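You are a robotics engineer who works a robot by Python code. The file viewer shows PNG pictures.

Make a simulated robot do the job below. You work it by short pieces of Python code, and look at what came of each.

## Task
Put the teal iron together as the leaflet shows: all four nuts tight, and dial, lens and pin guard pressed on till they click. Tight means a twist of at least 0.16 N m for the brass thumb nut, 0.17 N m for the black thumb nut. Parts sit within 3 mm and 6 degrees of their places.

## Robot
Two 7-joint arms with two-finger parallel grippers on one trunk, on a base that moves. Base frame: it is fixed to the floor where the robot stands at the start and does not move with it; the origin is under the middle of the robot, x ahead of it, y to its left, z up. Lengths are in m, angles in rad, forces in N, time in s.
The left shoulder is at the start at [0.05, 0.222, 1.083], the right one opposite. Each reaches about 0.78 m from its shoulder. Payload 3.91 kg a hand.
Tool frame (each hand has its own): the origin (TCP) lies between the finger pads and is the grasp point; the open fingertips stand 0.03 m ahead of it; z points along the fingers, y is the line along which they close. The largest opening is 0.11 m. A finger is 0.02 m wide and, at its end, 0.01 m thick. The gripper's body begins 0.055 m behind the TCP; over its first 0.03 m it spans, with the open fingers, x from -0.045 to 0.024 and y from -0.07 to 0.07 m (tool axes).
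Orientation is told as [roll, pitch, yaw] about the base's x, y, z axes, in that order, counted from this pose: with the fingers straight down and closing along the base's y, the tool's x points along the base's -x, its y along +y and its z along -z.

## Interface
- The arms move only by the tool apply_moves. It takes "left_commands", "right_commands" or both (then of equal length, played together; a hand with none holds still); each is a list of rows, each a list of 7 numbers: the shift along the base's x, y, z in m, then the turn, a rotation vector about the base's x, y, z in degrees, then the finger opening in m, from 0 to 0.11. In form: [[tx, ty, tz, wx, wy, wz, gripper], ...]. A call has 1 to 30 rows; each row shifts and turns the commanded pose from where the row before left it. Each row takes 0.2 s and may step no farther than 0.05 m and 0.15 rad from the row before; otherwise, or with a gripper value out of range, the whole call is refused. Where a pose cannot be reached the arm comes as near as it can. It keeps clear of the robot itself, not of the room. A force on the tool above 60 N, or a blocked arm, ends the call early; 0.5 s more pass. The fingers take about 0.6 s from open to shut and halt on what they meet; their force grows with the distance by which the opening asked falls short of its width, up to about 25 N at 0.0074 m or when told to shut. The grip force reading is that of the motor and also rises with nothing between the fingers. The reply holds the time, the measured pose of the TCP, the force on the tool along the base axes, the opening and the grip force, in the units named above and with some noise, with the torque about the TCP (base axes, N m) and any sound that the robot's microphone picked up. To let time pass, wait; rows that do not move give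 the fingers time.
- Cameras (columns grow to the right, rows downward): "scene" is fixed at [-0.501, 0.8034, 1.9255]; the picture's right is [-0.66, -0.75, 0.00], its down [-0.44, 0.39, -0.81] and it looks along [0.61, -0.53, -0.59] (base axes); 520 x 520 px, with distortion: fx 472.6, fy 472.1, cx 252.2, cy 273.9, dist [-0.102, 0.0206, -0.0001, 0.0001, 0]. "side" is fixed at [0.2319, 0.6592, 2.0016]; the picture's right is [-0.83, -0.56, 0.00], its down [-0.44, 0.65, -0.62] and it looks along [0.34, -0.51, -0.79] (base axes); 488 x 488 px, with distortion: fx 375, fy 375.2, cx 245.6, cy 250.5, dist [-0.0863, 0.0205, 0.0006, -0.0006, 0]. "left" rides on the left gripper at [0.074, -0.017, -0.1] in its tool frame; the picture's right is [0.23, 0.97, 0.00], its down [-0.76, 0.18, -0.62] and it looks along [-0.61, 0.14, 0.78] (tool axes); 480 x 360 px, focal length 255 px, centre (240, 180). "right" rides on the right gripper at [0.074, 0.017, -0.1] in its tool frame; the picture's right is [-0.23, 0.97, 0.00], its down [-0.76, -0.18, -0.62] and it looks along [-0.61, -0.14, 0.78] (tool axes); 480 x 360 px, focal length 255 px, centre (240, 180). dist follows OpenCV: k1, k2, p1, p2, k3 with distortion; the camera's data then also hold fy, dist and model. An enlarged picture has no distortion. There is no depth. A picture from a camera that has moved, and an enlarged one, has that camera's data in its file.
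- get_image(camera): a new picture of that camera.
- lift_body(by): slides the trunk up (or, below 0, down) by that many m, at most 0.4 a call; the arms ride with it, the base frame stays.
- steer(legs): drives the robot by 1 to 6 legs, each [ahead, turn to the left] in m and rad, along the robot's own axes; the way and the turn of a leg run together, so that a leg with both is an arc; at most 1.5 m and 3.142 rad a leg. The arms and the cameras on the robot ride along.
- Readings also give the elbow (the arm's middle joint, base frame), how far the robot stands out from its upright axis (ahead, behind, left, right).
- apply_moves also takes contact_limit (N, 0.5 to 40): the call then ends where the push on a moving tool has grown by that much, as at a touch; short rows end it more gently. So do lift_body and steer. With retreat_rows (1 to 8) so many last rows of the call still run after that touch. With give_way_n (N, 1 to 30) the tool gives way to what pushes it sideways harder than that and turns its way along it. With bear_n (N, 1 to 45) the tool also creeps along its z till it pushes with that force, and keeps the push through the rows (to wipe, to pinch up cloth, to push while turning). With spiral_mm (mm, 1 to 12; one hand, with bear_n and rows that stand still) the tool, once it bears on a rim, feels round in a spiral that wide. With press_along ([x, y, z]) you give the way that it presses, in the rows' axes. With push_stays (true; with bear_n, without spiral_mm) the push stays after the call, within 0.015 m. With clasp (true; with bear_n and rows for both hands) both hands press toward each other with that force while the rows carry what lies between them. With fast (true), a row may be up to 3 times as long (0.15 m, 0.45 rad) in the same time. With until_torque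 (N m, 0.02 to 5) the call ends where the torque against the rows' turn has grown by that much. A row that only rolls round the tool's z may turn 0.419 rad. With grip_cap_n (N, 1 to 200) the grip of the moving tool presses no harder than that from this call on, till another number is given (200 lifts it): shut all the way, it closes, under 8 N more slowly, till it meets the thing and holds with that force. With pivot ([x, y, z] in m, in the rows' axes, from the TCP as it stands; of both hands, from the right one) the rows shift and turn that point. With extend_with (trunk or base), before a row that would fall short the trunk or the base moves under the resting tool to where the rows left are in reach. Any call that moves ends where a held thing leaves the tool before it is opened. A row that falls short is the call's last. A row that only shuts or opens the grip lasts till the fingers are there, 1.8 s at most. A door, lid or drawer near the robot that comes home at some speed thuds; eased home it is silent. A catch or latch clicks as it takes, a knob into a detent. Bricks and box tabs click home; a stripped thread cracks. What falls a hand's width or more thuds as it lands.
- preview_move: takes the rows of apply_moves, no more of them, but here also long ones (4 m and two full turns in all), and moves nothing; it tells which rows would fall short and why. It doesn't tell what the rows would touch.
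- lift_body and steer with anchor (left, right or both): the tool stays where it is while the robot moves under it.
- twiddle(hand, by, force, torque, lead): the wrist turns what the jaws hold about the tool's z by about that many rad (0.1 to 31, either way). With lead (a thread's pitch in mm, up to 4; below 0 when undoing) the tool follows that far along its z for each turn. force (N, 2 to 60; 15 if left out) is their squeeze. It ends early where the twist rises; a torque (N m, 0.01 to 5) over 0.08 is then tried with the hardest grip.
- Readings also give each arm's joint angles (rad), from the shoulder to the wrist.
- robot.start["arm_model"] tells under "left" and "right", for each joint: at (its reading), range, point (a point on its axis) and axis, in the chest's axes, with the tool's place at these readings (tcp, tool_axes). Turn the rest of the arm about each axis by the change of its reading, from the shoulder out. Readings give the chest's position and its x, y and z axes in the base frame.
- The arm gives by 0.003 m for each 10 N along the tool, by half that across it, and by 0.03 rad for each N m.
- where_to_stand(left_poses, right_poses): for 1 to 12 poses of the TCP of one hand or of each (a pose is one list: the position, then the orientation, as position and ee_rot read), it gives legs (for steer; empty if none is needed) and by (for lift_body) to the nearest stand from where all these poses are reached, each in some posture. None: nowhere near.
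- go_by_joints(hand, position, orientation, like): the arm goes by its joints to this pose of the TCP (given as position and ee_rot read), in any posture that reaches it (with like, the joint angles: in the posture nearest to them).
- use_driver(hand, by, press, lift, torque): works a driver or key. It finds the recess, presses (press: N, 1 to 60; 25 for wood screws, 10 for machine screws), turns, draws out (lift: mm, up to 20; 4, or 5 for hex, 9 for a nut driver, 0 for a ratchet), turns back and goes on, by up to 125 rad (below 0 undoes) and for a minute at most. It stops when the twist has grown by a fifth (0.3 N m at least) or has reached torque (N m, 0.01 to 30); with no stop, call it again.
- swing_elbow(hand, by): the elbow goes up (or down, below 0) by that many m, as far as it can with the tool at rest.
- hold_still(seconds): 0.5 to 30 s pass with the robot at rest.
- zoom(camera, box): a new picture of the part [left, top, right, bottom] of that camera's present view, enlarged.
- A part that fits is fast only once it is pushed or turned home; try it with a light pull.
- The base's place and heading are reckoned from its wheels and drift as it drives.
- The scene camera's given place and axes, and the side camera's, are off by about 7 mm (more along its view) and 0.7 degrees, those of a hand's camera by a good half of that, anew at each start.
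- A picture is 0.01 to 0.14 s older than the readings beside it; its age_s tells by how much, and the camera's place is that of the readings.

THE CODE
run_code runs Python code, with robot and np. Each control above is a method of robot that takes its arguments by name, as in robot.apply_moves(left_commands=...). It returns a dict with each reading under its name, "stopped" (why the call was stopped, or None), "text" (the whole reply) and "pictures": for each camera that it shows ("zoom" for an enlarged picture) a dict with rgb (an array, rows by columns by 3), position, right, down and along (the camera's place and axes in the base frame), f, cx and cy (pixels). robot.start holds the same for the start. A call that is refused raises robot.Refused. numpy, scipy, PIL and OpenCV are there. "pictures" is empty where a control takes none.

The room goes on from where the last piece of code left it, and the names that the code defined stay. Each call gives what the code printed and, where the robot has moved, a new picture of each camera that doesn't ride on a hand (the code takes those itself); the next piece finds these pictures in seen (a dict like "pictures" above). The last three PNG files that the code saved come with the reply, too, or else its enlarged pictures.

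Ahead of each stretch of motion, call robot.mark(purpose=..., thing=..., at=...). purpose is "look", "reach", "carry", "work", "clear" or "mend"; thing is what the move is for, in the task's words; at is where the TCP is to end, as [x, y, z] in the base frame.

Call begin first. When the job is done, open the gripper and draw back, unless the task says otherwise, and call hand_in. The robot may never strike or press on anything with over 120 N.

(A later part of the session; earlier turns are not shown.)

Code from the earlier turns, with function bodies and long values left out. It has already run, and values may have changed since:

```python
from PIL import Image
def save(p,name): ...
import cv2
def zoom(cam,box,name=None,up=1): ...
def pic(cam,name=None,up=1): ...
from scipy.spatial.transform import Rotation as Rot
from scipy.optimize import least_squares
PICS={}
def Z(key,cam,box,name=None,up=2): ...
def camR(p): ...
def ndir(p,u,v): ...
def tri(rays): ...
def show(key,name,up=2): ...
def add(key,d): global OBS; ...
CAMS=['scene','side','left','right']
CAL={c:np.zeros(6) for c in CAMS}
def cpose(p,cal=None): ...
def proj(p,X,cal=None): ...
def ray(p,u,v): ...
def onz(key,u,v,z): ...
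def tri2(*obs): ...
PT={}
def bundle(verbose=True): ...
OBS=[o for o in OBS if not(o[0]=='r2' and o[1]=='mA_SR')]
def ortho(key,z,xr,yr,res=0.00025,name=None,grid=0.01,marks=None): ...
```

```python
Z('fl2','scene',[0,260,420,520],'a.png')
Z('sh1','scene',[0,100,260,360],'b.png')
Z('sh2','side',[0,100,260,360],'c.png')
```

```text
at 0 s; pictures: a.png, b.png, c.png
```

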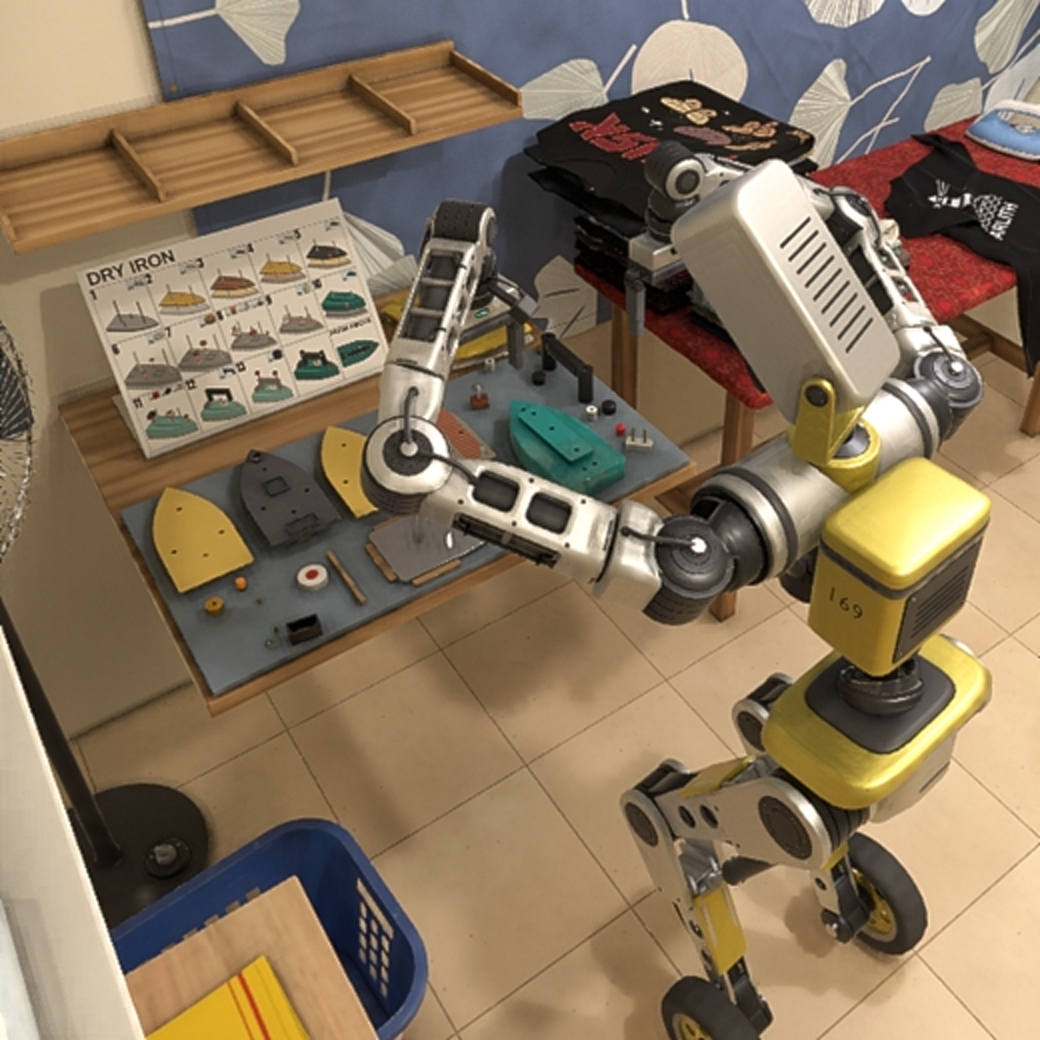

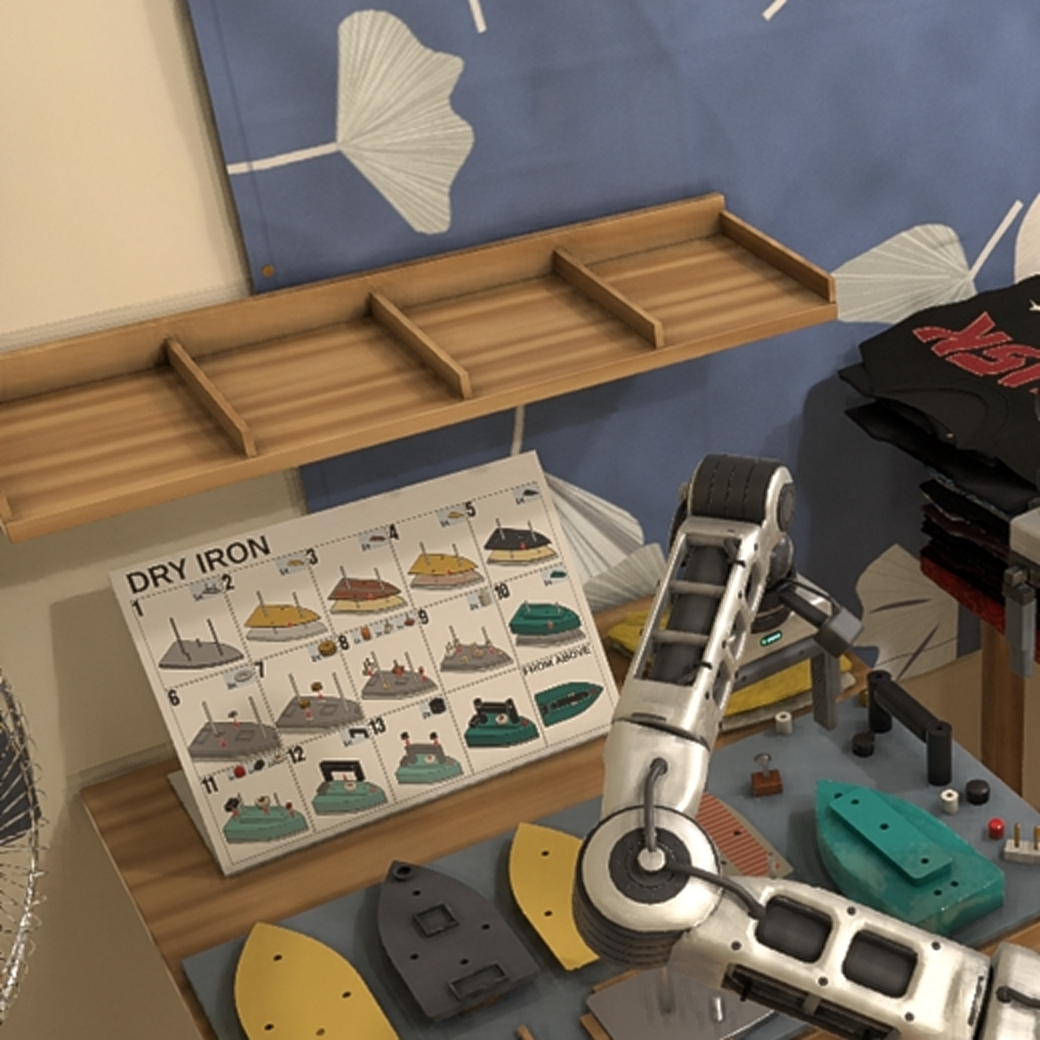

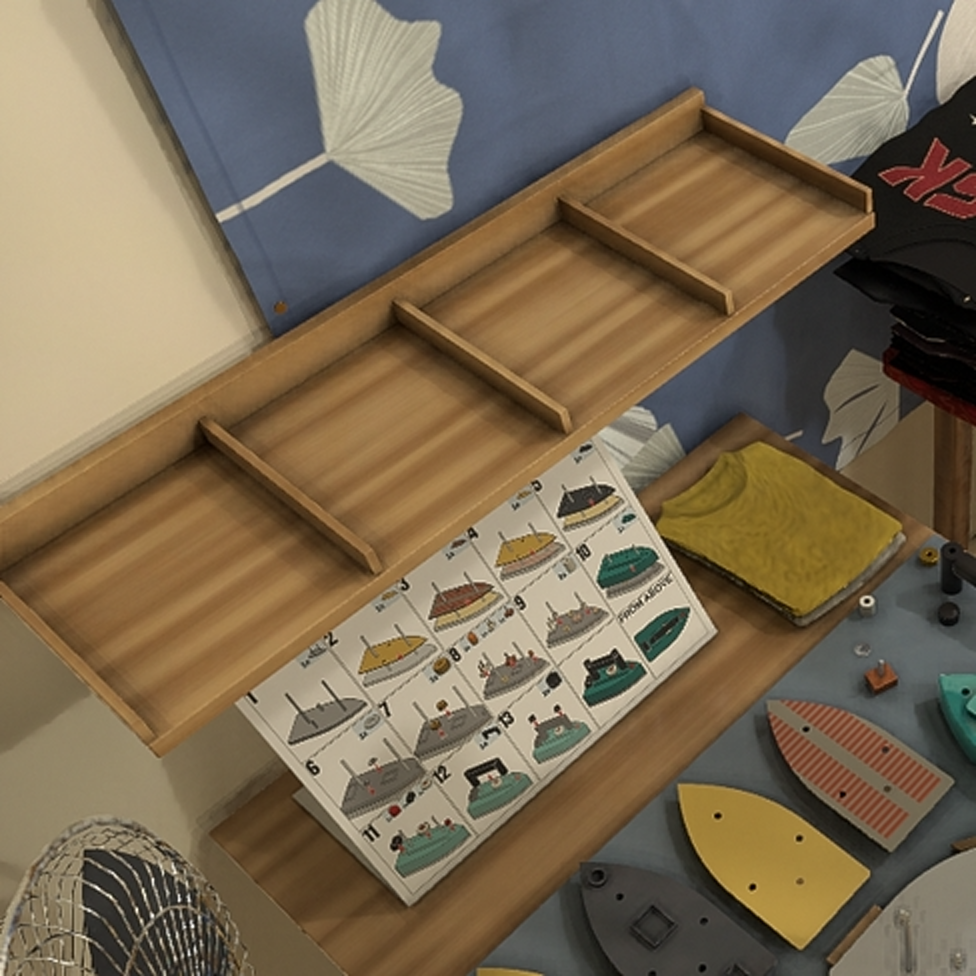

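```python
print('shelf R front',tri2(('sh1',835,310),('sh2',873,218)))
print('shelf L front',tri2(('sh1',12,535),('sh2',158,752)))
print('leaflet bot L',tri2(('sh1',224,876),('sh2',408,906)))
print('red table far corner',tri2(('sh1',921,562),('sh2',884,355)))
print('shirt corner',tri2(('sh1',838,372),('sh2',835,272)))
print('basket corner',tri2(('fl2',315,822),('fl',180,775)),tri2(('fl2',425,975),('fl',325,915)))
print('bench corner R',tri2(('fl2',697,466),('fl',497,352)),'L',tri2(('fl2',212,710),('fl',115,835)))
print('knee L',tri2(('fl2',640,820),('fl',520,735)))
print('red near corner',onz('fl2',760,400,0.9))
AM=robot.start['arm_model']
def fk(h,q):
    m=AM[h]; R=np.eye(3); t=np.zeros(3); pts=[]; axs=[]
    for i in range(7):
        a=np.array(m['axis'][i]);a=a/np.linalg.norm(a); p=np.array(m['point'][i])
        pts.append(R@p+t); axs.append(R@a)
        Ri=Rot.from_rotvec(a*(q[i]-m['at'][i])).as_matrix()
        t=t+R@(p-Ri@p); R=R@Ri
    return R@np.array(m['tcp'])+t, R@np.array(m['tool_axes']).T, pts
R0=np.diag([-1.,1,-1])
def Rt(rpy): return Rot.from_euler('xyz',rpy).as_matrix()@R0
def Ry(deg): return Rt([0,0,np.radians(deg)])
def ik(h,P,R,q0=None,w=0.002):
    m=AM[h]; rg=np.array(m['range']); q0=np.clip(np.array(m['at'] if q0 is None else q0),rg[:,0]+0.021,rg[:,1]-0.021)
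    def f(q):
        p,r,_=fk(h,q); return np.concatenate([p-P,0.2*Rot.from_matrix(r@R.T).as_rotvec(),w*(q-q0)])
    s=least_squares(f,q0,bounds=(rg[:,0]+0.02,rg[:,1]-0.02)); 
    return s.x,np.linalg.norm(s.fun[:6])
def tochest(P,R,st):
    Rz=Rot.from_euler('z',st[2]).as_matrix(); return Rz.T@(np.array(P)-np.array([st[0],st[1],st[3]])),Rz.T@R
poses={'left':[((0.711,0.501,0.833),-5),((0.702,0.373,0.833),-5),((0.668,0.126,0.833),-5),((0.507,0.232,0.83),-95),((0.507,0.232,0.98),-95),((0.507,0.232,0.83),85),((0.507,0.232,0.98),85),((0.49,0.505,0.82),0),((0.59,0.534,0.82),0)],
'right':[((0.758,-0.007,0.82),0),((0.79,-0.13,0.82),0),((0.7835,-0.052,0.82),0),((0.467,-0.107,0.82),-50),((0.668,0.126,0.833),-5),((0.507,0.232,0.83),-95),((0.507,0.232,0.98),-95),((0.507,0.232,0.83),85),((0.507,0.232,1.0),85)]}
for st in [(0.22,0.10,0.0,1.083),(0.22,0.18,-0.1,1.083),(0.22,0.1,0.2,1.15),(0.22,0.18,-0.1,1.18)]:
    print(st)
    for h in poses:
        for P,y in poses[h]:
            q,e=ik(h,*tochest(P,Ry(y),st)); print('  ',h,P,y,np.round(q,2),round(e,4))
```

```text
shelf R front (array([ 0.8693, -0.2068,  1.187 ]), [0.0011891539541638236, 0.0011891539541639704])
shelf L front (array([0.9445, 0.5535, 1.1847]), [0.00031220872279464924, 0.0003122087227948938])
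leaflet bot L (array([0.9535, 0.4774, 0.778 ]), [6.70057379794679e-05, 6.70057379796024e-05])
red table far corner (array([ 1.0549, -0.4678,  0.7083]), [0.00613353456977133, 0.006133534569771352])
shirt corner (array([ 0.9447, -0.2508,  1.0696]), [0.011348055732073372, 0.011348055732073384])
basket corner (array([0.5219, 0.4848, 0.3399]), [0.014728748212873389, 0.01472874821287331]) (array([0.2529, 0.4895, 0.2738]), [0.002913067032832102, 0.0029130670328320943])
bench corner R (array([ 0.3968, -0.1673,  0.7606]), [0.000790982741418843, 0.00079098274141891]) L (array([0.47  , 0.6011, 0.7601]), [0.0005817207526417377, 0.0005817207526418153])
knee L (array([0.1367, 0.1855, 0.4777]), [0.0023764417111375416, 0.0023764417111376388])
red near corner [ 0.3331 -0.2276  0.9   ]
(0.22, 0.1, 0.0, 1.083)
   left (0.711, 0.501, 0.833) -5 [ 1.5   1.05 -1.67  1.37  1.57 -1.41  0.23] 0.0
   left (0.702, 0.373, 0.833) -5 [ 1.5   0.89 -1.66  1.59  1.52 -1.42  0.61] 0.0
   left (0.668, 0.126, 0.833) -5 [ 1.48  0.3  -1.65  1.54  1.49 -1.46  1.16] 0.0
   left (0.507, 0.232, 0.83) -95 [ 1.5   0.78 -1.77  2.36  1.36 -1.43 -0.06] 0.0
   left (0.507, 0.232, 0.98) -95 [ 1.68  0.77 -1.31  2.33  1.86 -1.75 -0.06] 0.0
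   left (0.507, 0.232, 0.83) 85 [ 1.02  0.76 -1.27  2.36  1.22 -1.78  2.98] 0.0001
   left (0.507, 0.232, 0.98) 85 [ 2.09  0.78 -1.74  2.33  1.97 -1.47  2.98] 0.0001
   left (0.49, 0.505, 0.82) 0 [ 1.58  1.76 -1.86  2.22  1.39 -1.35  0.48] 0.0001
   left (0.59, 0.534, 0.82) 0 [ 1.54  1.46 -1.78  1.82  1.51 -1.34  0.37] 0.0
   right (0.758, -0.007, 0.82) 0 [ 1.43  0.36 -1.58  1.19  1.47 -1.47  0.84] 0.0
   right (0.79, -0.13, 0.82) 0 [ 1.43  0.54 -1.56  1.06  1.49 -1.45  0.53] 0.0
   right (0.7835, -0.052, 0.82) 0 [ 1.43  0.39 -1.57  1.08  1.48 -1.46  0.69] 0.0
   right (0.467, -0.107, 0.82) -50 [ 1.26  1.13 -1.61  2.49  1.27 -1.5   2.25] 0.0104
   right (0.668, 0.126, 0.833) -5 [ 1.44  0.14 -1.6   1.4   1.45 -1.51  1.36] 0.0
   right (0.507, 0.232, 0.83) -95 [ 2.15 -0.38 -2.25  1.63  2.46 -0.73  2.98] 0.0288
   right (0.507, 0.232, 0.98) -95 [ 2.53 -0.32 -2.06  1.61  2.67 -1.02  2.98] 0.0001
   right (0.507, 0.232, 0.83) 85 [ 1.46 -0.18 -1.69  1.63  1.46 -1.48  0.33] 0.0
   right (0.507, 0.232, 1.0) 85 [ 1.72 -0.19 -1.34  1.59  1.73 -1.76  0.33] 0.0
(0.22, 0.18, -0.1, 1.083)
   left (0.711, 0.501, 0.833) -5 [ 1.51  1.13 -1.69  1.6   1.54 -1.4   0.49] 0.0
   left (0.702, 0.373, 0.833) -5 [ 1.49  0.88 -1.66  1.71  1.5  -1.43  0.85] 0.0
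   left (0.668, 0.126, 0.833) -5 [ 1.49  0.18 -1.66  1.44  1.5  -1.46  1.27] 0.0
   left (0.507, 0.232, 0.83) -95 [ 1.49  0.57 -1.75  2.29  1.37 -1.45  0.19] 0.0
   left (0.507, 0.232, 0.98) -95 [ 1.69  0.56 -1.33  2.27  1.84 -1.73  0.19] 0.0
   left (0.507, 0.232, 0.83) 85 [ 0.74  0.51 -1.03  2.29  1.04 -1.99  2.98] 0.0184
   left (0.507, 0.232, 0.98) 85 [ 2.52  0.43 -2.14  2.27  2.25 -1.05  2.98] 0.0001
   left (0.49, 0.505, 0.82) 0 [ 1.55  1.76 -1.89  2.45  1.31 -1.35  0.81] 0.0001
   left (0.59, 0.534, 0.82) 0 [ 1.55  1.52 -1.81  2.06  1.45 -1.34  0.65] 0.0
   right (0.758, -0.007, 0.82) 0 [ 1.43  0.38 -1.58  1.12  1.48 -1.46  0.65] 0.0
   right (0.79, -0.13, 0.82) 0 [ 1.44  0.45 -1.56  0.81  1.52 -1.45  0.26] 0.0001
   right (0.7835, -0.052, 0.82) 0 [ 1.44  0.37 -1.57  0.93  1.5  -1.45  0.47] 0.0001
   right (0.467, -0.107, 0.82) -50 [ 1.33  1.34 -1.65  2.44  1.29 -1.41  1.89] 0.0001
   right (0.668, 0.126, 0.833) -5 [ 1.44  0.24 -1.59  1.49  1.45 -1.51  1.23] 0.0
   right (0.507, 0.232, 0.83) -95 [ 2.29 -0.38 -2.31  1.84  2.44 -0.59  2.98] 0.0091
   right (0.507, 0.232, 0.98) -95 [ 2.5  -0.13 -2.02  1.82  2.51 -1.    2.98] 0.0001
   right (0.507, 0.232, 0.83) 85 [ 1.46 -0.01 -1.69  1.85  1.43 -1.48  0.28] 0.0
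   right (0.507, 0.232, 1.0) 85 [ 1.69 -0.03 -1.31  1.8   1.75 -1.8   0.29] 0.0
(0.22, 0.1, 0.2, 1.15)
   left (0.711, 0.501, 0.833) -5 [ 1.38  0.63 -1.67  1.01  1.55 -1.3   0.1 ] 0.0
   left (0.702, 0.373, 0.833) -5 [ 1.38  0.52 -1.7   1.27  1.48 -1.31  0.49] 0.0
   left (0.668, 0.126, 0.833) -5 [ 1.37 -0.02 -1.74  1.22  1.44 -1.35  0.98] 0.0
   left (0.507, 0.232, 0.83) -95 [ 1.42  0.5  -1.9   2.1   1.24 -1.3  -0.19] 0.0
   left (0.507, 0.232, 0.98) -95 [ 1.6   0.55 -1.52  2.21  1.63 -1.61 -0.19] 0.0
   left (0.507, 0.232, 0.83) 85 [ 1.1   0.55 -1.57  2.1   1.1  -1.57  2.84] 0.0001
   left (0.507, 0.232, 0.98) 85 [ 1.66  0.55 -1.59  2.21  1.65 -1.55  2.94] 0.0001
   left (0.49, 0.505, 0.82) 0 [ 1.39  1.33 -1.87  2.01  1.32 -1.17  0.54] 0.0
   left (0.59, 0.534, 0.82) 0 [ 1.37  1.06 -1.76  1.57  1.46 -1.21  0.34] 0.0
   right (0.758, -0.007, 0.82) 0 [ 1.3   0.65 -1.61  1.38  1.39 -1.33  0.95] 0.0
   right (0.79, -0.13, 0.82) 0 [ 1.29  0.85 -1.59  1.26  1.46 -1.3   0.62] 0.0
   right (0.7835, -0.052, 0.82) 0 [ 1.3   0.71 -1.6   1.28  1.43 -1.32  0.79] 0.0
   right (0.467, -0.107, 0.82) -50 [ 1.06  1.35 -1.8   2.49  0.94 -1.26  2.33] 0.0134
   right (0.668, 0.126, 0.833) -5 [ 1.3   0.4  -1.63  1.56  1.32 -1.41  1.48] 0.0
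   right (0.507, 0.232, 0.83) -95 [ 0.48 -0.1  -1.    1.73  0.4  -1.99  2.98] 0.0181
   right (0.507, 0.232, 0.98) -95 [ 2.56 -0.34 -2.31  1.82  2.8  -0.73  2.98] 0.0001
   right (0.507, 0.232, 0.83) 85 [ 1.35  0.02 -1.8   1.72  1.31 -1.38  0.47] 0.0
   right (0.507, 0.232, 1.0) 85 [ 1.6   0.03 -1.46  1.81  1.62 -1.67  0.5 ] 0.0
(0.22, 0.18, -0.1, 1.18)
   left (0.711, 0.501, 0.833) -5 [ 1.33  1.04 -1.75  1.48  1.48 -1.17  0.48] 0.0
   left (0.702, 0.373, 0.833) -5 [ 1.32  0.81 -1.74  1.58  1.38 -1.23  0.83] 0.0
   left (0.668, 0.126, 0.833) -5 [ 1.31  0.14 -1.74  1.31  1.37 -1.31  1.23] 0.0
   left (0.507, 0.232, 0.83) -95 [ 1.34  0.51 -1.96  2.15  1.11 -1.28  0.19] 0.0
   left (0.507, 0.232, 0.98) -95 [ 1.56  0.58 -1.6   2.32  1.54 -1.55  0.19] 0.0
   left (0.507, 0.232, 0.83) 85 [ 0.66  0.54 -1.26  2.15  0.81 -1.78  2.98] 0.0001
   left (0.507, 0.232, 0.98) 85 [ 2.51  0.08 -2.48  2.32  2.2  -0.54  2.98] 0.0002
   left (0.49, 0.505, 0.82) 0 [ 1.32  1.58 -2.06  2.27  1.04 -1.03  0.95] 0.0001
   left (0.59, 0.534, 0.82) 0 [ 1.34  1.39 -1.92  1.91  1.31 -1.05  0.7 ] 0.0
   right (0.758, -0.007, 0.82) 0 [ 1.28  0.3  -1.64  0.95  1.43 -1.28  0.58] 0.0
   right (0.79, -0.13, 0.82) 0 [ 1.27  0.32 -1.59  0.55  1.52 -1.27  0.14] 0.0001
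   right (0.7835, -0.052, 0.82) 0 [ 1.28  0.27 -1.62  0.72  1.48 -1.28  0.37] 0.0001
   right (0.467, -0.107, 0.82) -50 [ 1.08  1.23 -1.75  2.27  1.01 -1.21  1.93] 0.0001
   right (0.668, 0.126, 0.833) -5 [ 1.28  0.2  -1.69  1.36  1.32 -1.34  1.19] 0.0
   right (0.507, 0.232, 0.83) -95 [ 0.62 -0.03 -1.26  1.72  0.62 -1.9   2.98] 0.0001
   right (0.507, 0.232, 0.98) -95 [ 2.43 -0.33 -2.21  1.87  2.51 -0.69  2.98] 0.0001
   right (0.507, 0.232, 0.83) 85 [ 1.32 -0.04 -1.89  1.72  1.27 -1.31  0.26] 0.0
   right (0.507, 0.232, 1.0) 85 [ 1.56 -0.01 -1.53  1.87  1.57 -1.62  0.29] 0.0
at 0 s; pictures: none, as the robot has not moved
```

```python
Z('t1','side',[215,100,415,300],'a.png')
Z('t2','scene',[195,140,395,340],'b.png')
Z('t3','right',[0,0,280,280],'c.png')
```

```text
at 0 s; pictures: a.png, b.png, c.png
```

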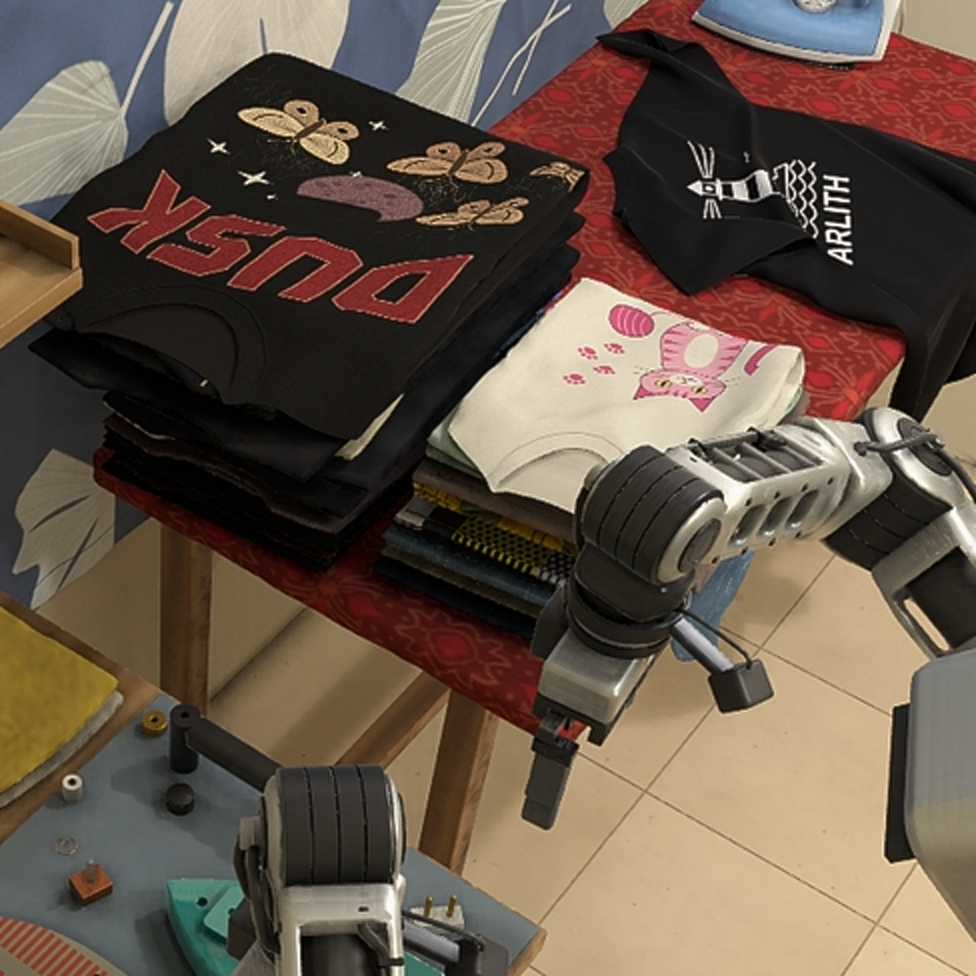

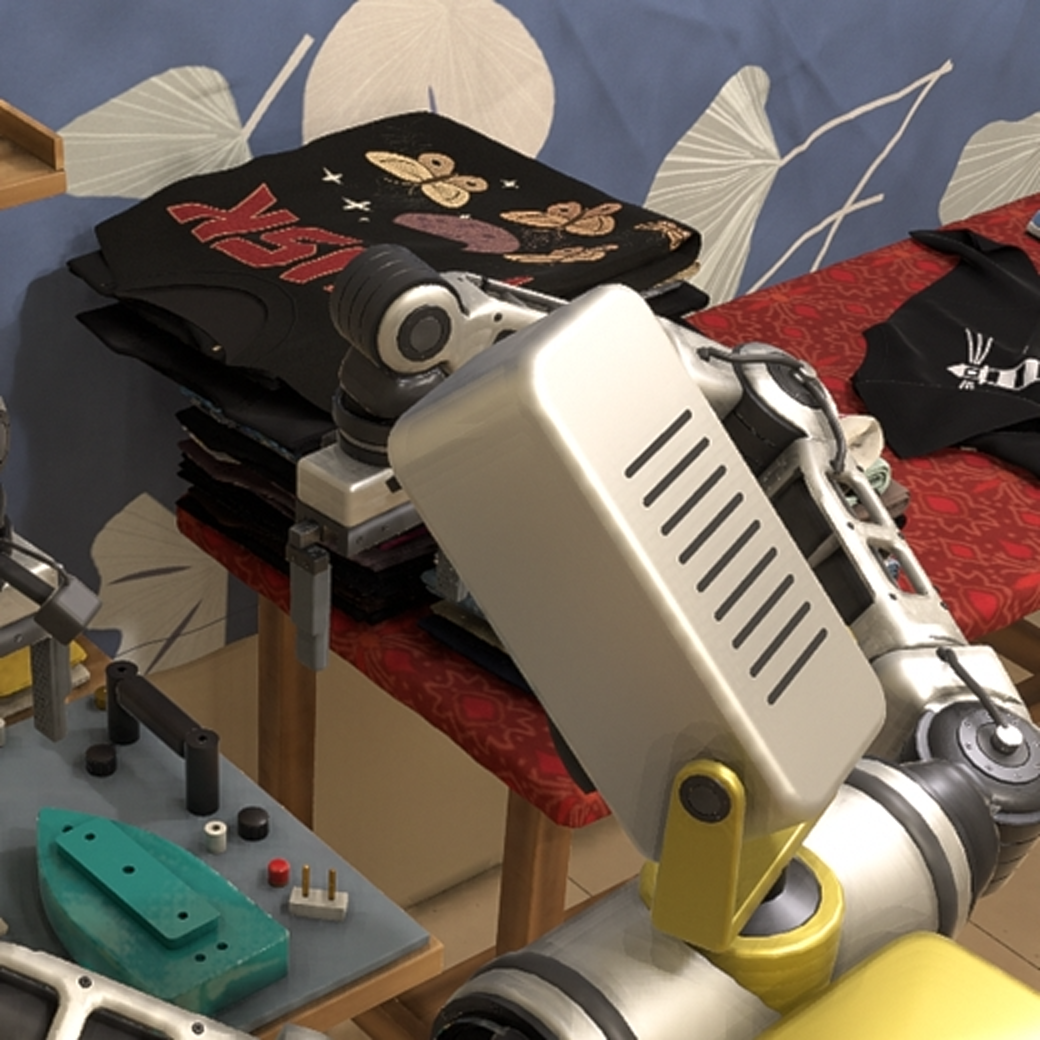

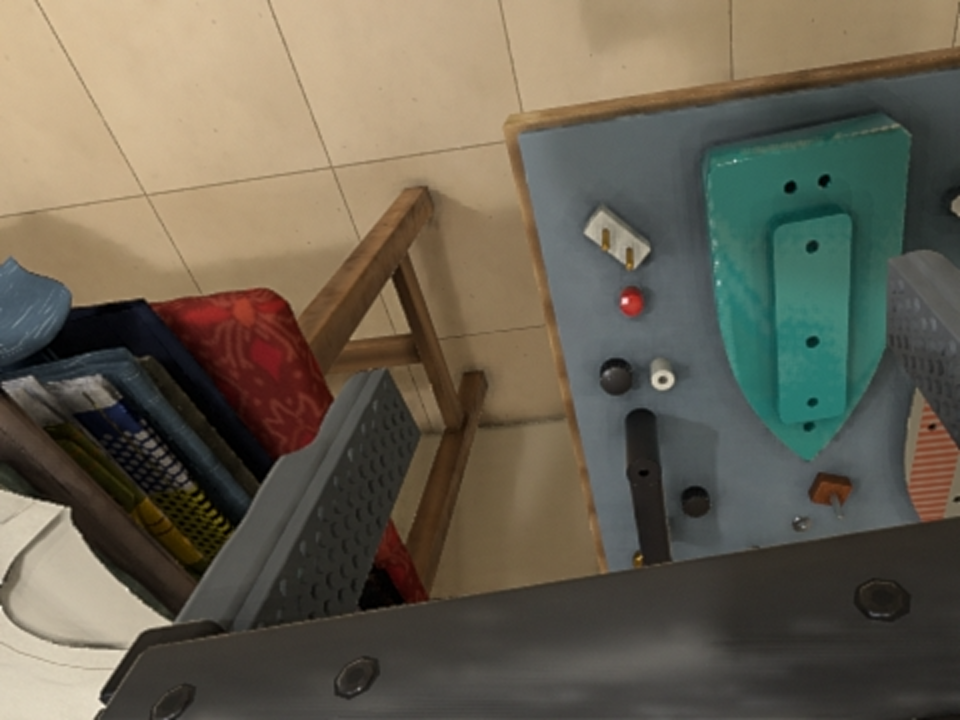

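```python
print('white shirt corner',tri2(('t1',494,491),('t3',68,508)))
print('red near corner',tri2(('t2',575,812),('t3',262,300)))
print('black tag',tri2(('t1',204,383),('t2',216,348)))
print('black K',tri2(('t1',88,216),('t2',168,209)))
print('black corner',onz('t1',348,440,1.02))
bundle(False)
for n in PT: print(n,PT[n])
Z('sd4','side',[160,385,235,460]); Z('sd5','side',[215,235,295,315])
ortho('sd4',0.7895,(0.44,0.62),(0.38,0.58),0.0002,'a.png',0.01)
ortho('sd5',0.7895,(0.62,0.82),(-0.18,0.06),0.00025,'b.png',0.02)
ortho('r1',0.7895,(0.42,0.80),(-0.18,0.06),0.0004,'c.png',0.02)
```

```text
white shirt corner (array([ 0.6768, -0.7433,  0.6671]), [0.03600030403863606, 0.03600030403863592])
red near corner (array([ 0.4738, -0.3959,  0.7252]), [0.0014524998217392325, 0.001452499821739075])
black tag (array([ 0.829 , -0.3205,  1.0248]), [0.00043368038295201215, 0.0004336803829519973])
black K (array([ 1.0227, -0.4312,  1.0461]), [0.0009623873738852782, 0.0009623873738857466])
black corner [ 0.6974 -0.3314  1.02  ]
cv_D [0.5458 0.0028 0.8369]
cv_F [0.5926 0.0006 0.8368]
cv_L [ 0.6217 -0.0009  0.826 ]
cv_P1 [0.4514 0.0167 0.826 ]
cv_P2 [ 0.4505 -0.0022  0.8258]
cv_R [0.4832 0.0057 0.8368]
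dial [0.5495 0.4126 0.8032]
h_far [ 0.7248 -0.1348  0.851 ]
h_near [ 0.614  -0.1224  0.8527]
he_F [0.7397 0.1182 0.8075]
he_R [0.6299 0.1296 0.8087]
he_SL [0.6639 0.1592 0.8085]
he_SR [0.6578 0.0935 0.8077]
mA_F [0.7531 0.246  0.8062]
mA_R [0.644  0.2566 0.8066]
mA_SL [0.6783 0.2865 0.806 ]
mA_SR [0.6713 0.2209 0.8063]
mB_F [0.7828 0.4938 0.806 ]
mB_R [0.6734 0.505  0.8062]
mB_SL [0.7072 0.5345 0.8066]
mB_SR [0.701  0.4689 0.8059]
nut1 [0.5904 0.5334 0.8001]
pinA [ 0.4739 -0.1007  0.8282]
pinB [ 0.4595 -0.1124  0.8272]
pl_F [0.7738 0.3656 0.8126]
pl_L [0.8035 0.3626 0.8174]
pl_R [0.6646 0.3764 0.8127]
pl_SL [0.6984 0.4061 0.813 ]
pl_SR [0.6917 0.3404 0.813 ]
sp1 [ 0.7828 -0.0515  0.8072]
sp2 [ 0.5695 -0.0976  0.8076]
stF [0.5    0.1603 0.9199]
stSfar [0.5402 0.2353 0.8236]
th_top [0.7157 0.018  0.8287]
w1 [0.4905 0.5044 0.7906]
w2 [ 0.7575 -0.0064  0.7884]
stR [0.5104 0.2694 0.9203]
at 0 s; pictures: a.png, b.png, c.png
```

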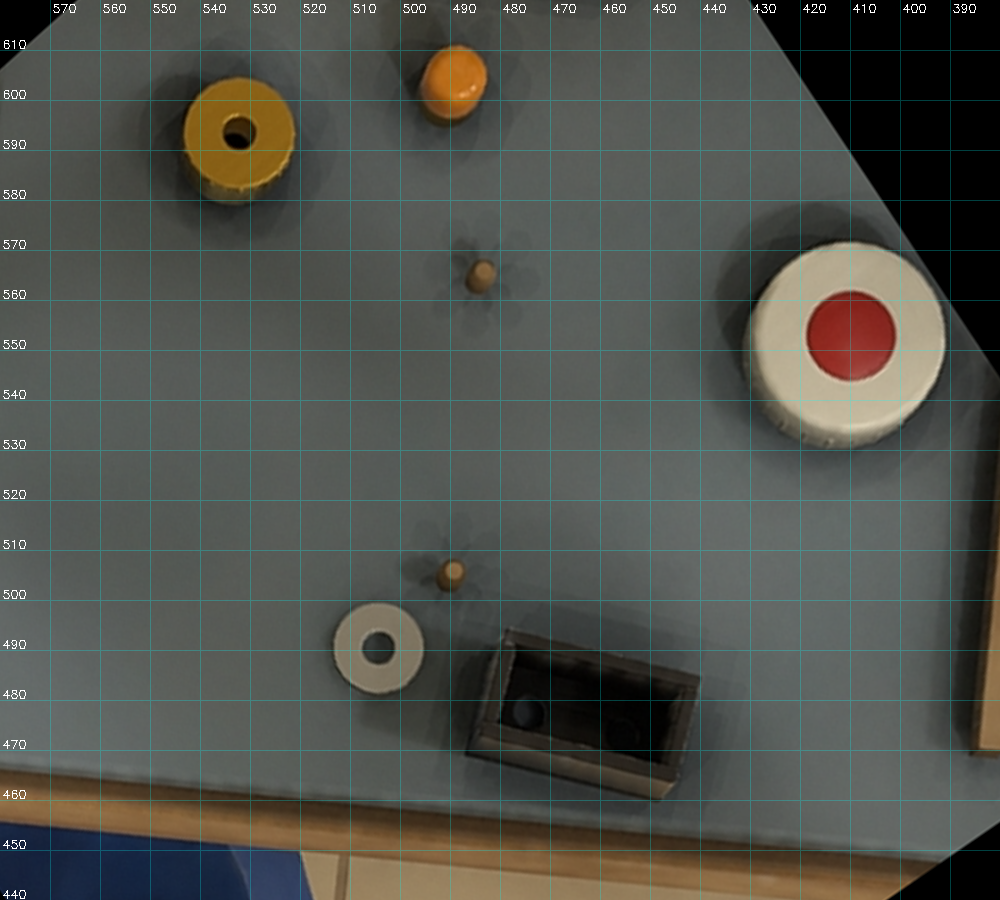

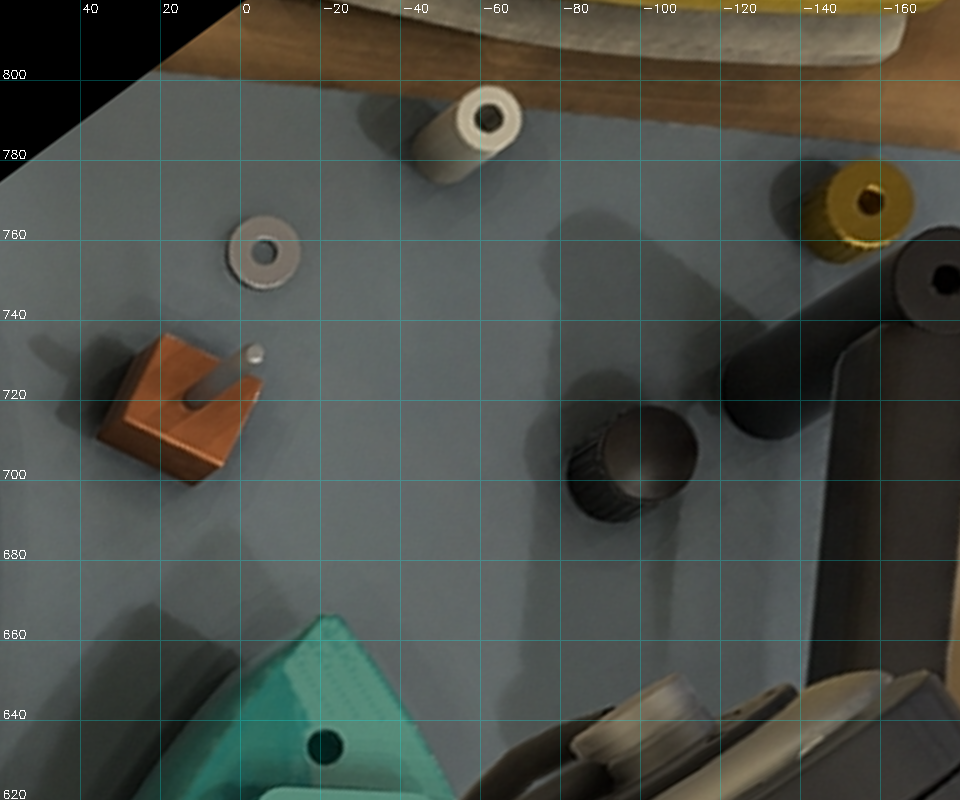

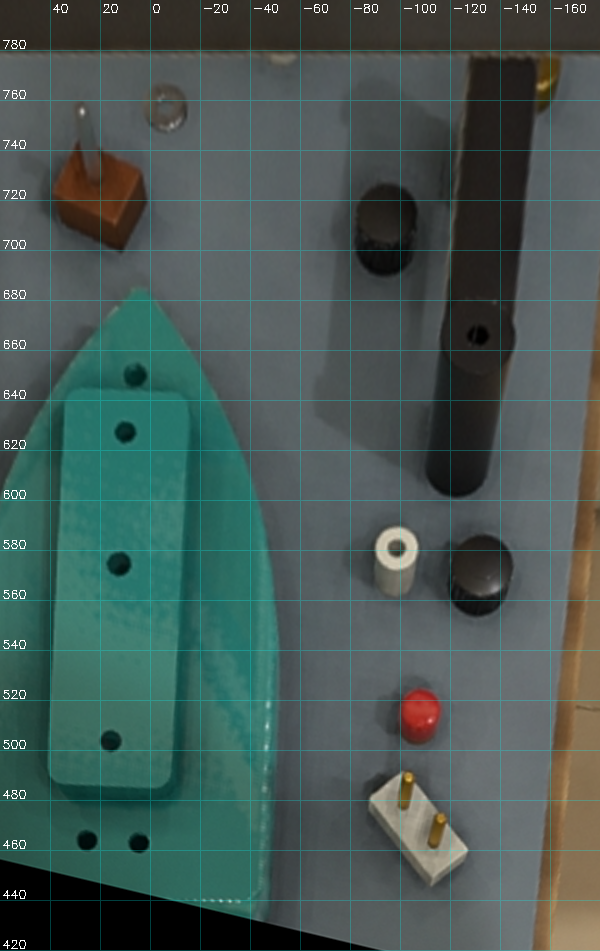

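```python
W={'left':[(0.711,0.501,0.833),(0.668,0.126,0.833),(0.507,0.232,0.83),(0.512,0.30,0.9),(0.475,0.245,0.85),(0.475,0.465,0.82),(0.49,0.505,0.82)],
'right':[(0.763,-0.149,0.82),(0.783,-0.052,0.82),(0.467,-0.107,0.82),(0.512,0.30,0.85),(0.54,0.235,0.85),(0.53,0.0,0.86)]}
out=[]
for x in np.arange(0.16,0.25,0.01):
  for y in np.arange(0.10,0.171,0.01):
    for th in (-0.1,-0.05,0,0.05,0.1):
      for z in (1.083,1.13):
        ds=[]
        for h,s in (('left',1),('right',-1)):
            sh=np.array([x,y,z])+Rot.from_euler('z',th).apply([0.05,0.222*s,0])
            ds+=[np.linalg.norm(np.array(P)+[0,0,0.19]-sh) for P in W[h]]
        out.append((min(min(ds)-0.19,0.582-max(ds)),x,y,th,z,min(ds),max(ds)))
out.sort(reverse=True)
for o in out[:8]: print(np.round(o,3))
for o in [o for o in out if o[4]==1.083][:8]: print(np.round(o,3))
def sim(legs,s=(0,-0.0037,0)):
    x,y,t=s
    for a,b in legs:
        for i in range(200):
            x+=a/200*np.cos(t+b/400);y+=a/200*np.sin(t+b/400);t+=b/200
    return np.round([x,y,t],4)
print(sim([[0.05,0.68],[0.16,0],[0.05,-0.73]]))
```

```text
[0.047 0.19  0.16  0.1   1.13  0.243 0.535]
[0.047 0.22  0.17  0.    1.13  0.237 0.527]
[0.047 0.19  0.15  0.1   1.13  0.241 0.535]
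[0.047 0.2   0.17  0.1   1.13  0.237 0.527]
[0.047 0.21  0.17  0.05  1.13  0.237 0.526]
[0.047 0.19  0.14  0.1   1.13  0.24  0.535]
[0.046 0.2   0.17  0.05  1.13  0.245 0.536]
[0.046 0.2   0.16  0.05  1.13  0.243 0.536]
[0.045 0.19  0.17  0.05  1.083 0.235 0.537]
[0.045 0.18  0.17  0.1   1.083 0.235 0.537]
[0.044 0.2   0.17  0.    1.083 0.235 0.538]
[0.043 0.2   0.16  0.    1.083 0.233 0.538]
[0.043 0.19  0.16  0.05  1.083 0.233 0.537]
[0.043 0.18  0.16  0.1   1.083 0.233 0.536]
[ 0.043  0.21   0.16  -0.05   1.083  0.233  0.539]
[ 0.042  0.21   0.15  -0.05   1.083  0.232  0.54 ]
[ 0.2171  0.1284 -0.05  ]
at 0 s; pictures: none, as the robot has not moved
```

```python
for z in (0.45,0.6,0.75,0.9,1.1): print(z,onz('fl2',297,878,z),onz('fl2',378,1035,z),onz('fl2',140,1035,z),onz('fl2',0,620,z))
Z('t4','scene',[0,360,200,520],'a.png')
Z('t5','left',[260,0,480,200],'b.png')
print(sim([[0.05,0.72],[0.17,0],[0.04,-0.72]]))
print(tri2(('fl2',700,1010),('fl',585,860)))
```

```text
0.45 [0.3952 0.5798 0.45  ] [0.1512 0.6024 0.45  ] [0.343  0.8187 0.45  ] [1.1299 0.7344 0.45  ]
0.6 [0.3046 0.6024 0.6   ] [0.0853 0.6227 0.6   ] [0.2577 0.817  0.6   ] [0.9647 0.7413 0.6   ]
0.75 [0.214 0.625 0.75 ] [0.0195 0.643  0.75  ] [0.1724 0.8153 0.75  ] [0.7994 0.7481 0.75  ]
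0.9 [0.1234 0.6476 0.9   ] [-0.0463  0.6633  0.9   ] [0.0871 0.8136 0.9   ] [0.6342 0.755  0.9   ]
1.1 [0.0025 0.6777 1.1   ] [-0.1341  0.6903  1.1   ] [-0.0267  0.8114  1.1   ] [0.4138 0.7642 1.1   ]
[0.2102 0.1394 0.    ]
(array([-0.0314,  0.2159,  0.2394]), [0.0017050167198459306, 0.0017050167198459094])
at 0 s; pictures: a.png, b.png
```

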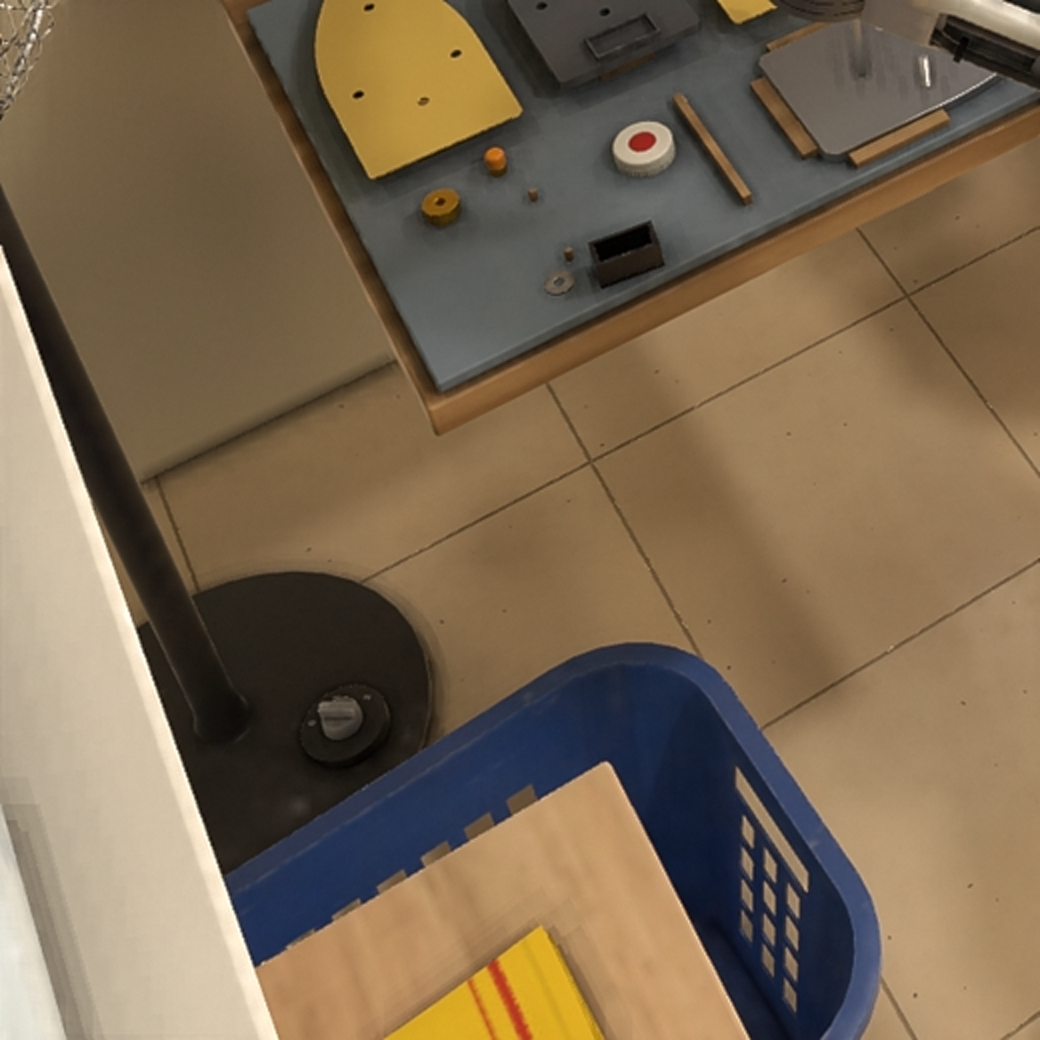

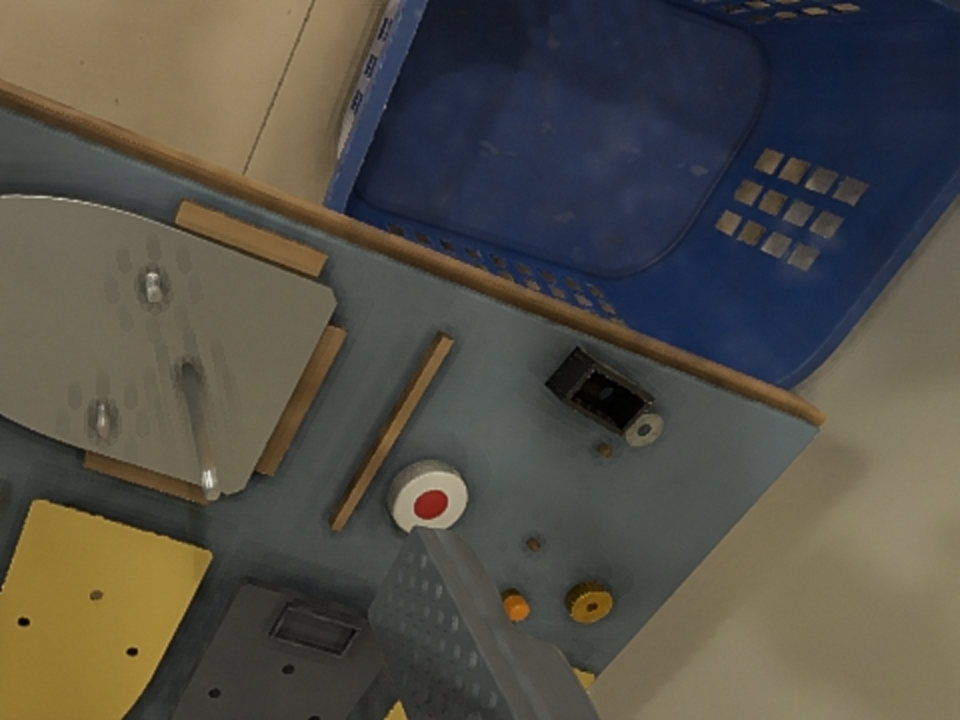

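```python
legs=[[0.02,0.63],[0.218,0],[0.015,-0.63]]
print(sim(legs))
robot.mark(purpose='reach',thing='first yellow sheet, from a stand that reaches all parts',at=[0.643,0.342,1.121])
r=robot.steer(legs=legs); print(r['text'])
```

```text
[0.2089 0.1354 0.    ]
time_s: 5.3
left_position: [0.6427, 0.3343, 1.1212]
left_ee_rot: [0.0, 0.0, -0.021]
left_force: [0.3, -0.7, 0.6]
left_torque: [-0.03, 0.01, 0.01]
left_finger_gap: 0.1102
left_grasp_force: 0.0
left_joint angles: [1.984, 0.709, -1.391, 1.552, 1.906, -2.012, 0.949]
left_elbow: [0.4861, 0.5387, 1.1825]
right_position: [0.5981, 0.0432, 1.1135]
right_ee_rot: [-0.001, -0.001, -0.022]
right_force: [0.0, 0.2, -0.2]
right_torque: [-0.03, 0.01, 0.02]
right_finger_gap: 0.1101
right_grasp_force: 0.0
right_joint angles: [1.885, 0.447, -1.229, 1.635, 1.916, -2.011, 1.318]
right_elbow: [0.5104, -0.1994, 1.1774]
trunk travel left (down, up): [-0.325, 0.157]
robot x, y, heading: [0.2089, 0.1394, -0.02]
stands out: [0.48, 0.293, 0.468, 0.402]
chest position: [0.2065, 0.1402, 1.0838]
chest axes: [[0.9998, -0.0209, 0.0], [0.0209, 0.9998, 0.0001], [0.0, -0.0001, 1.0]]
at 5 s; pictures: scene, side
```

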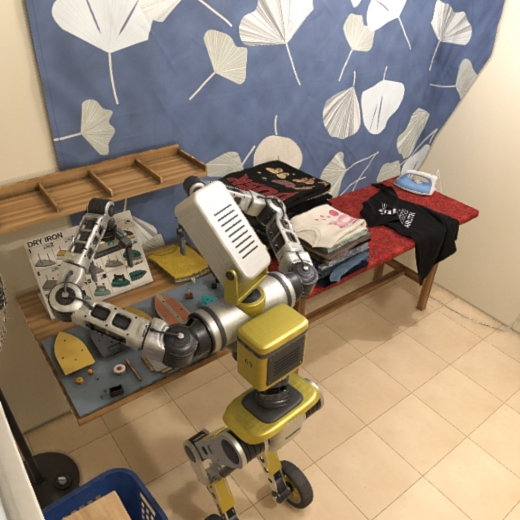

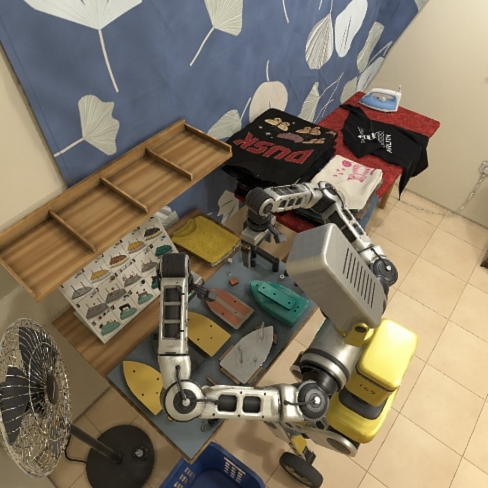

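```python
r=robot.get_image(camera='left'); print(r.keys()); print(r['text'])
ps=[robot.get_image(camera='left')['pictures']['left'] for i in range(6)]
for p in ps: print(p['position'],p['right'],p['along'])
Z('L1a','left',[60,0,300,180],'a.png'); Z('L1b','left',[220,20,460,200],'b.png'); Z('R1a','right',[80,0,400,200],'c.png')
```

```text
dict_keys(['stopped', 'text', 'taken', 'pictures'])
taken
[0.5702 0.3186 1.2224] [-0.2056  0.9787  0.0011] [ 0.6091  0.1288 -0.7826]
[0.5702 0.3186 1.2224] [-0.2056  0.9787  0.0011] [ 0.6091  0.1288 -0.7826]
[0.5702 0.3186 1.2224] [-0.2056  0.9787  0.0011] [ 0.6091  0.1288 -0.7826]
[0.5702 0.3186 1.2224] [-0.2056  0.9787  0.0011] [ 0.6091  0.1288 -0.7826]
[0.5702 0.3186 1.2224] [-0.2056  0.9787  0.0011] [ 0.6091  0.1288 -0.7826]
[0.5702 0.3186 1.2224] [-0.2056  0.9787  0.0011] [ 0.6091  0.1288 -0.7826]
at 5 s; pictures: a.png, b.png, c.png
```

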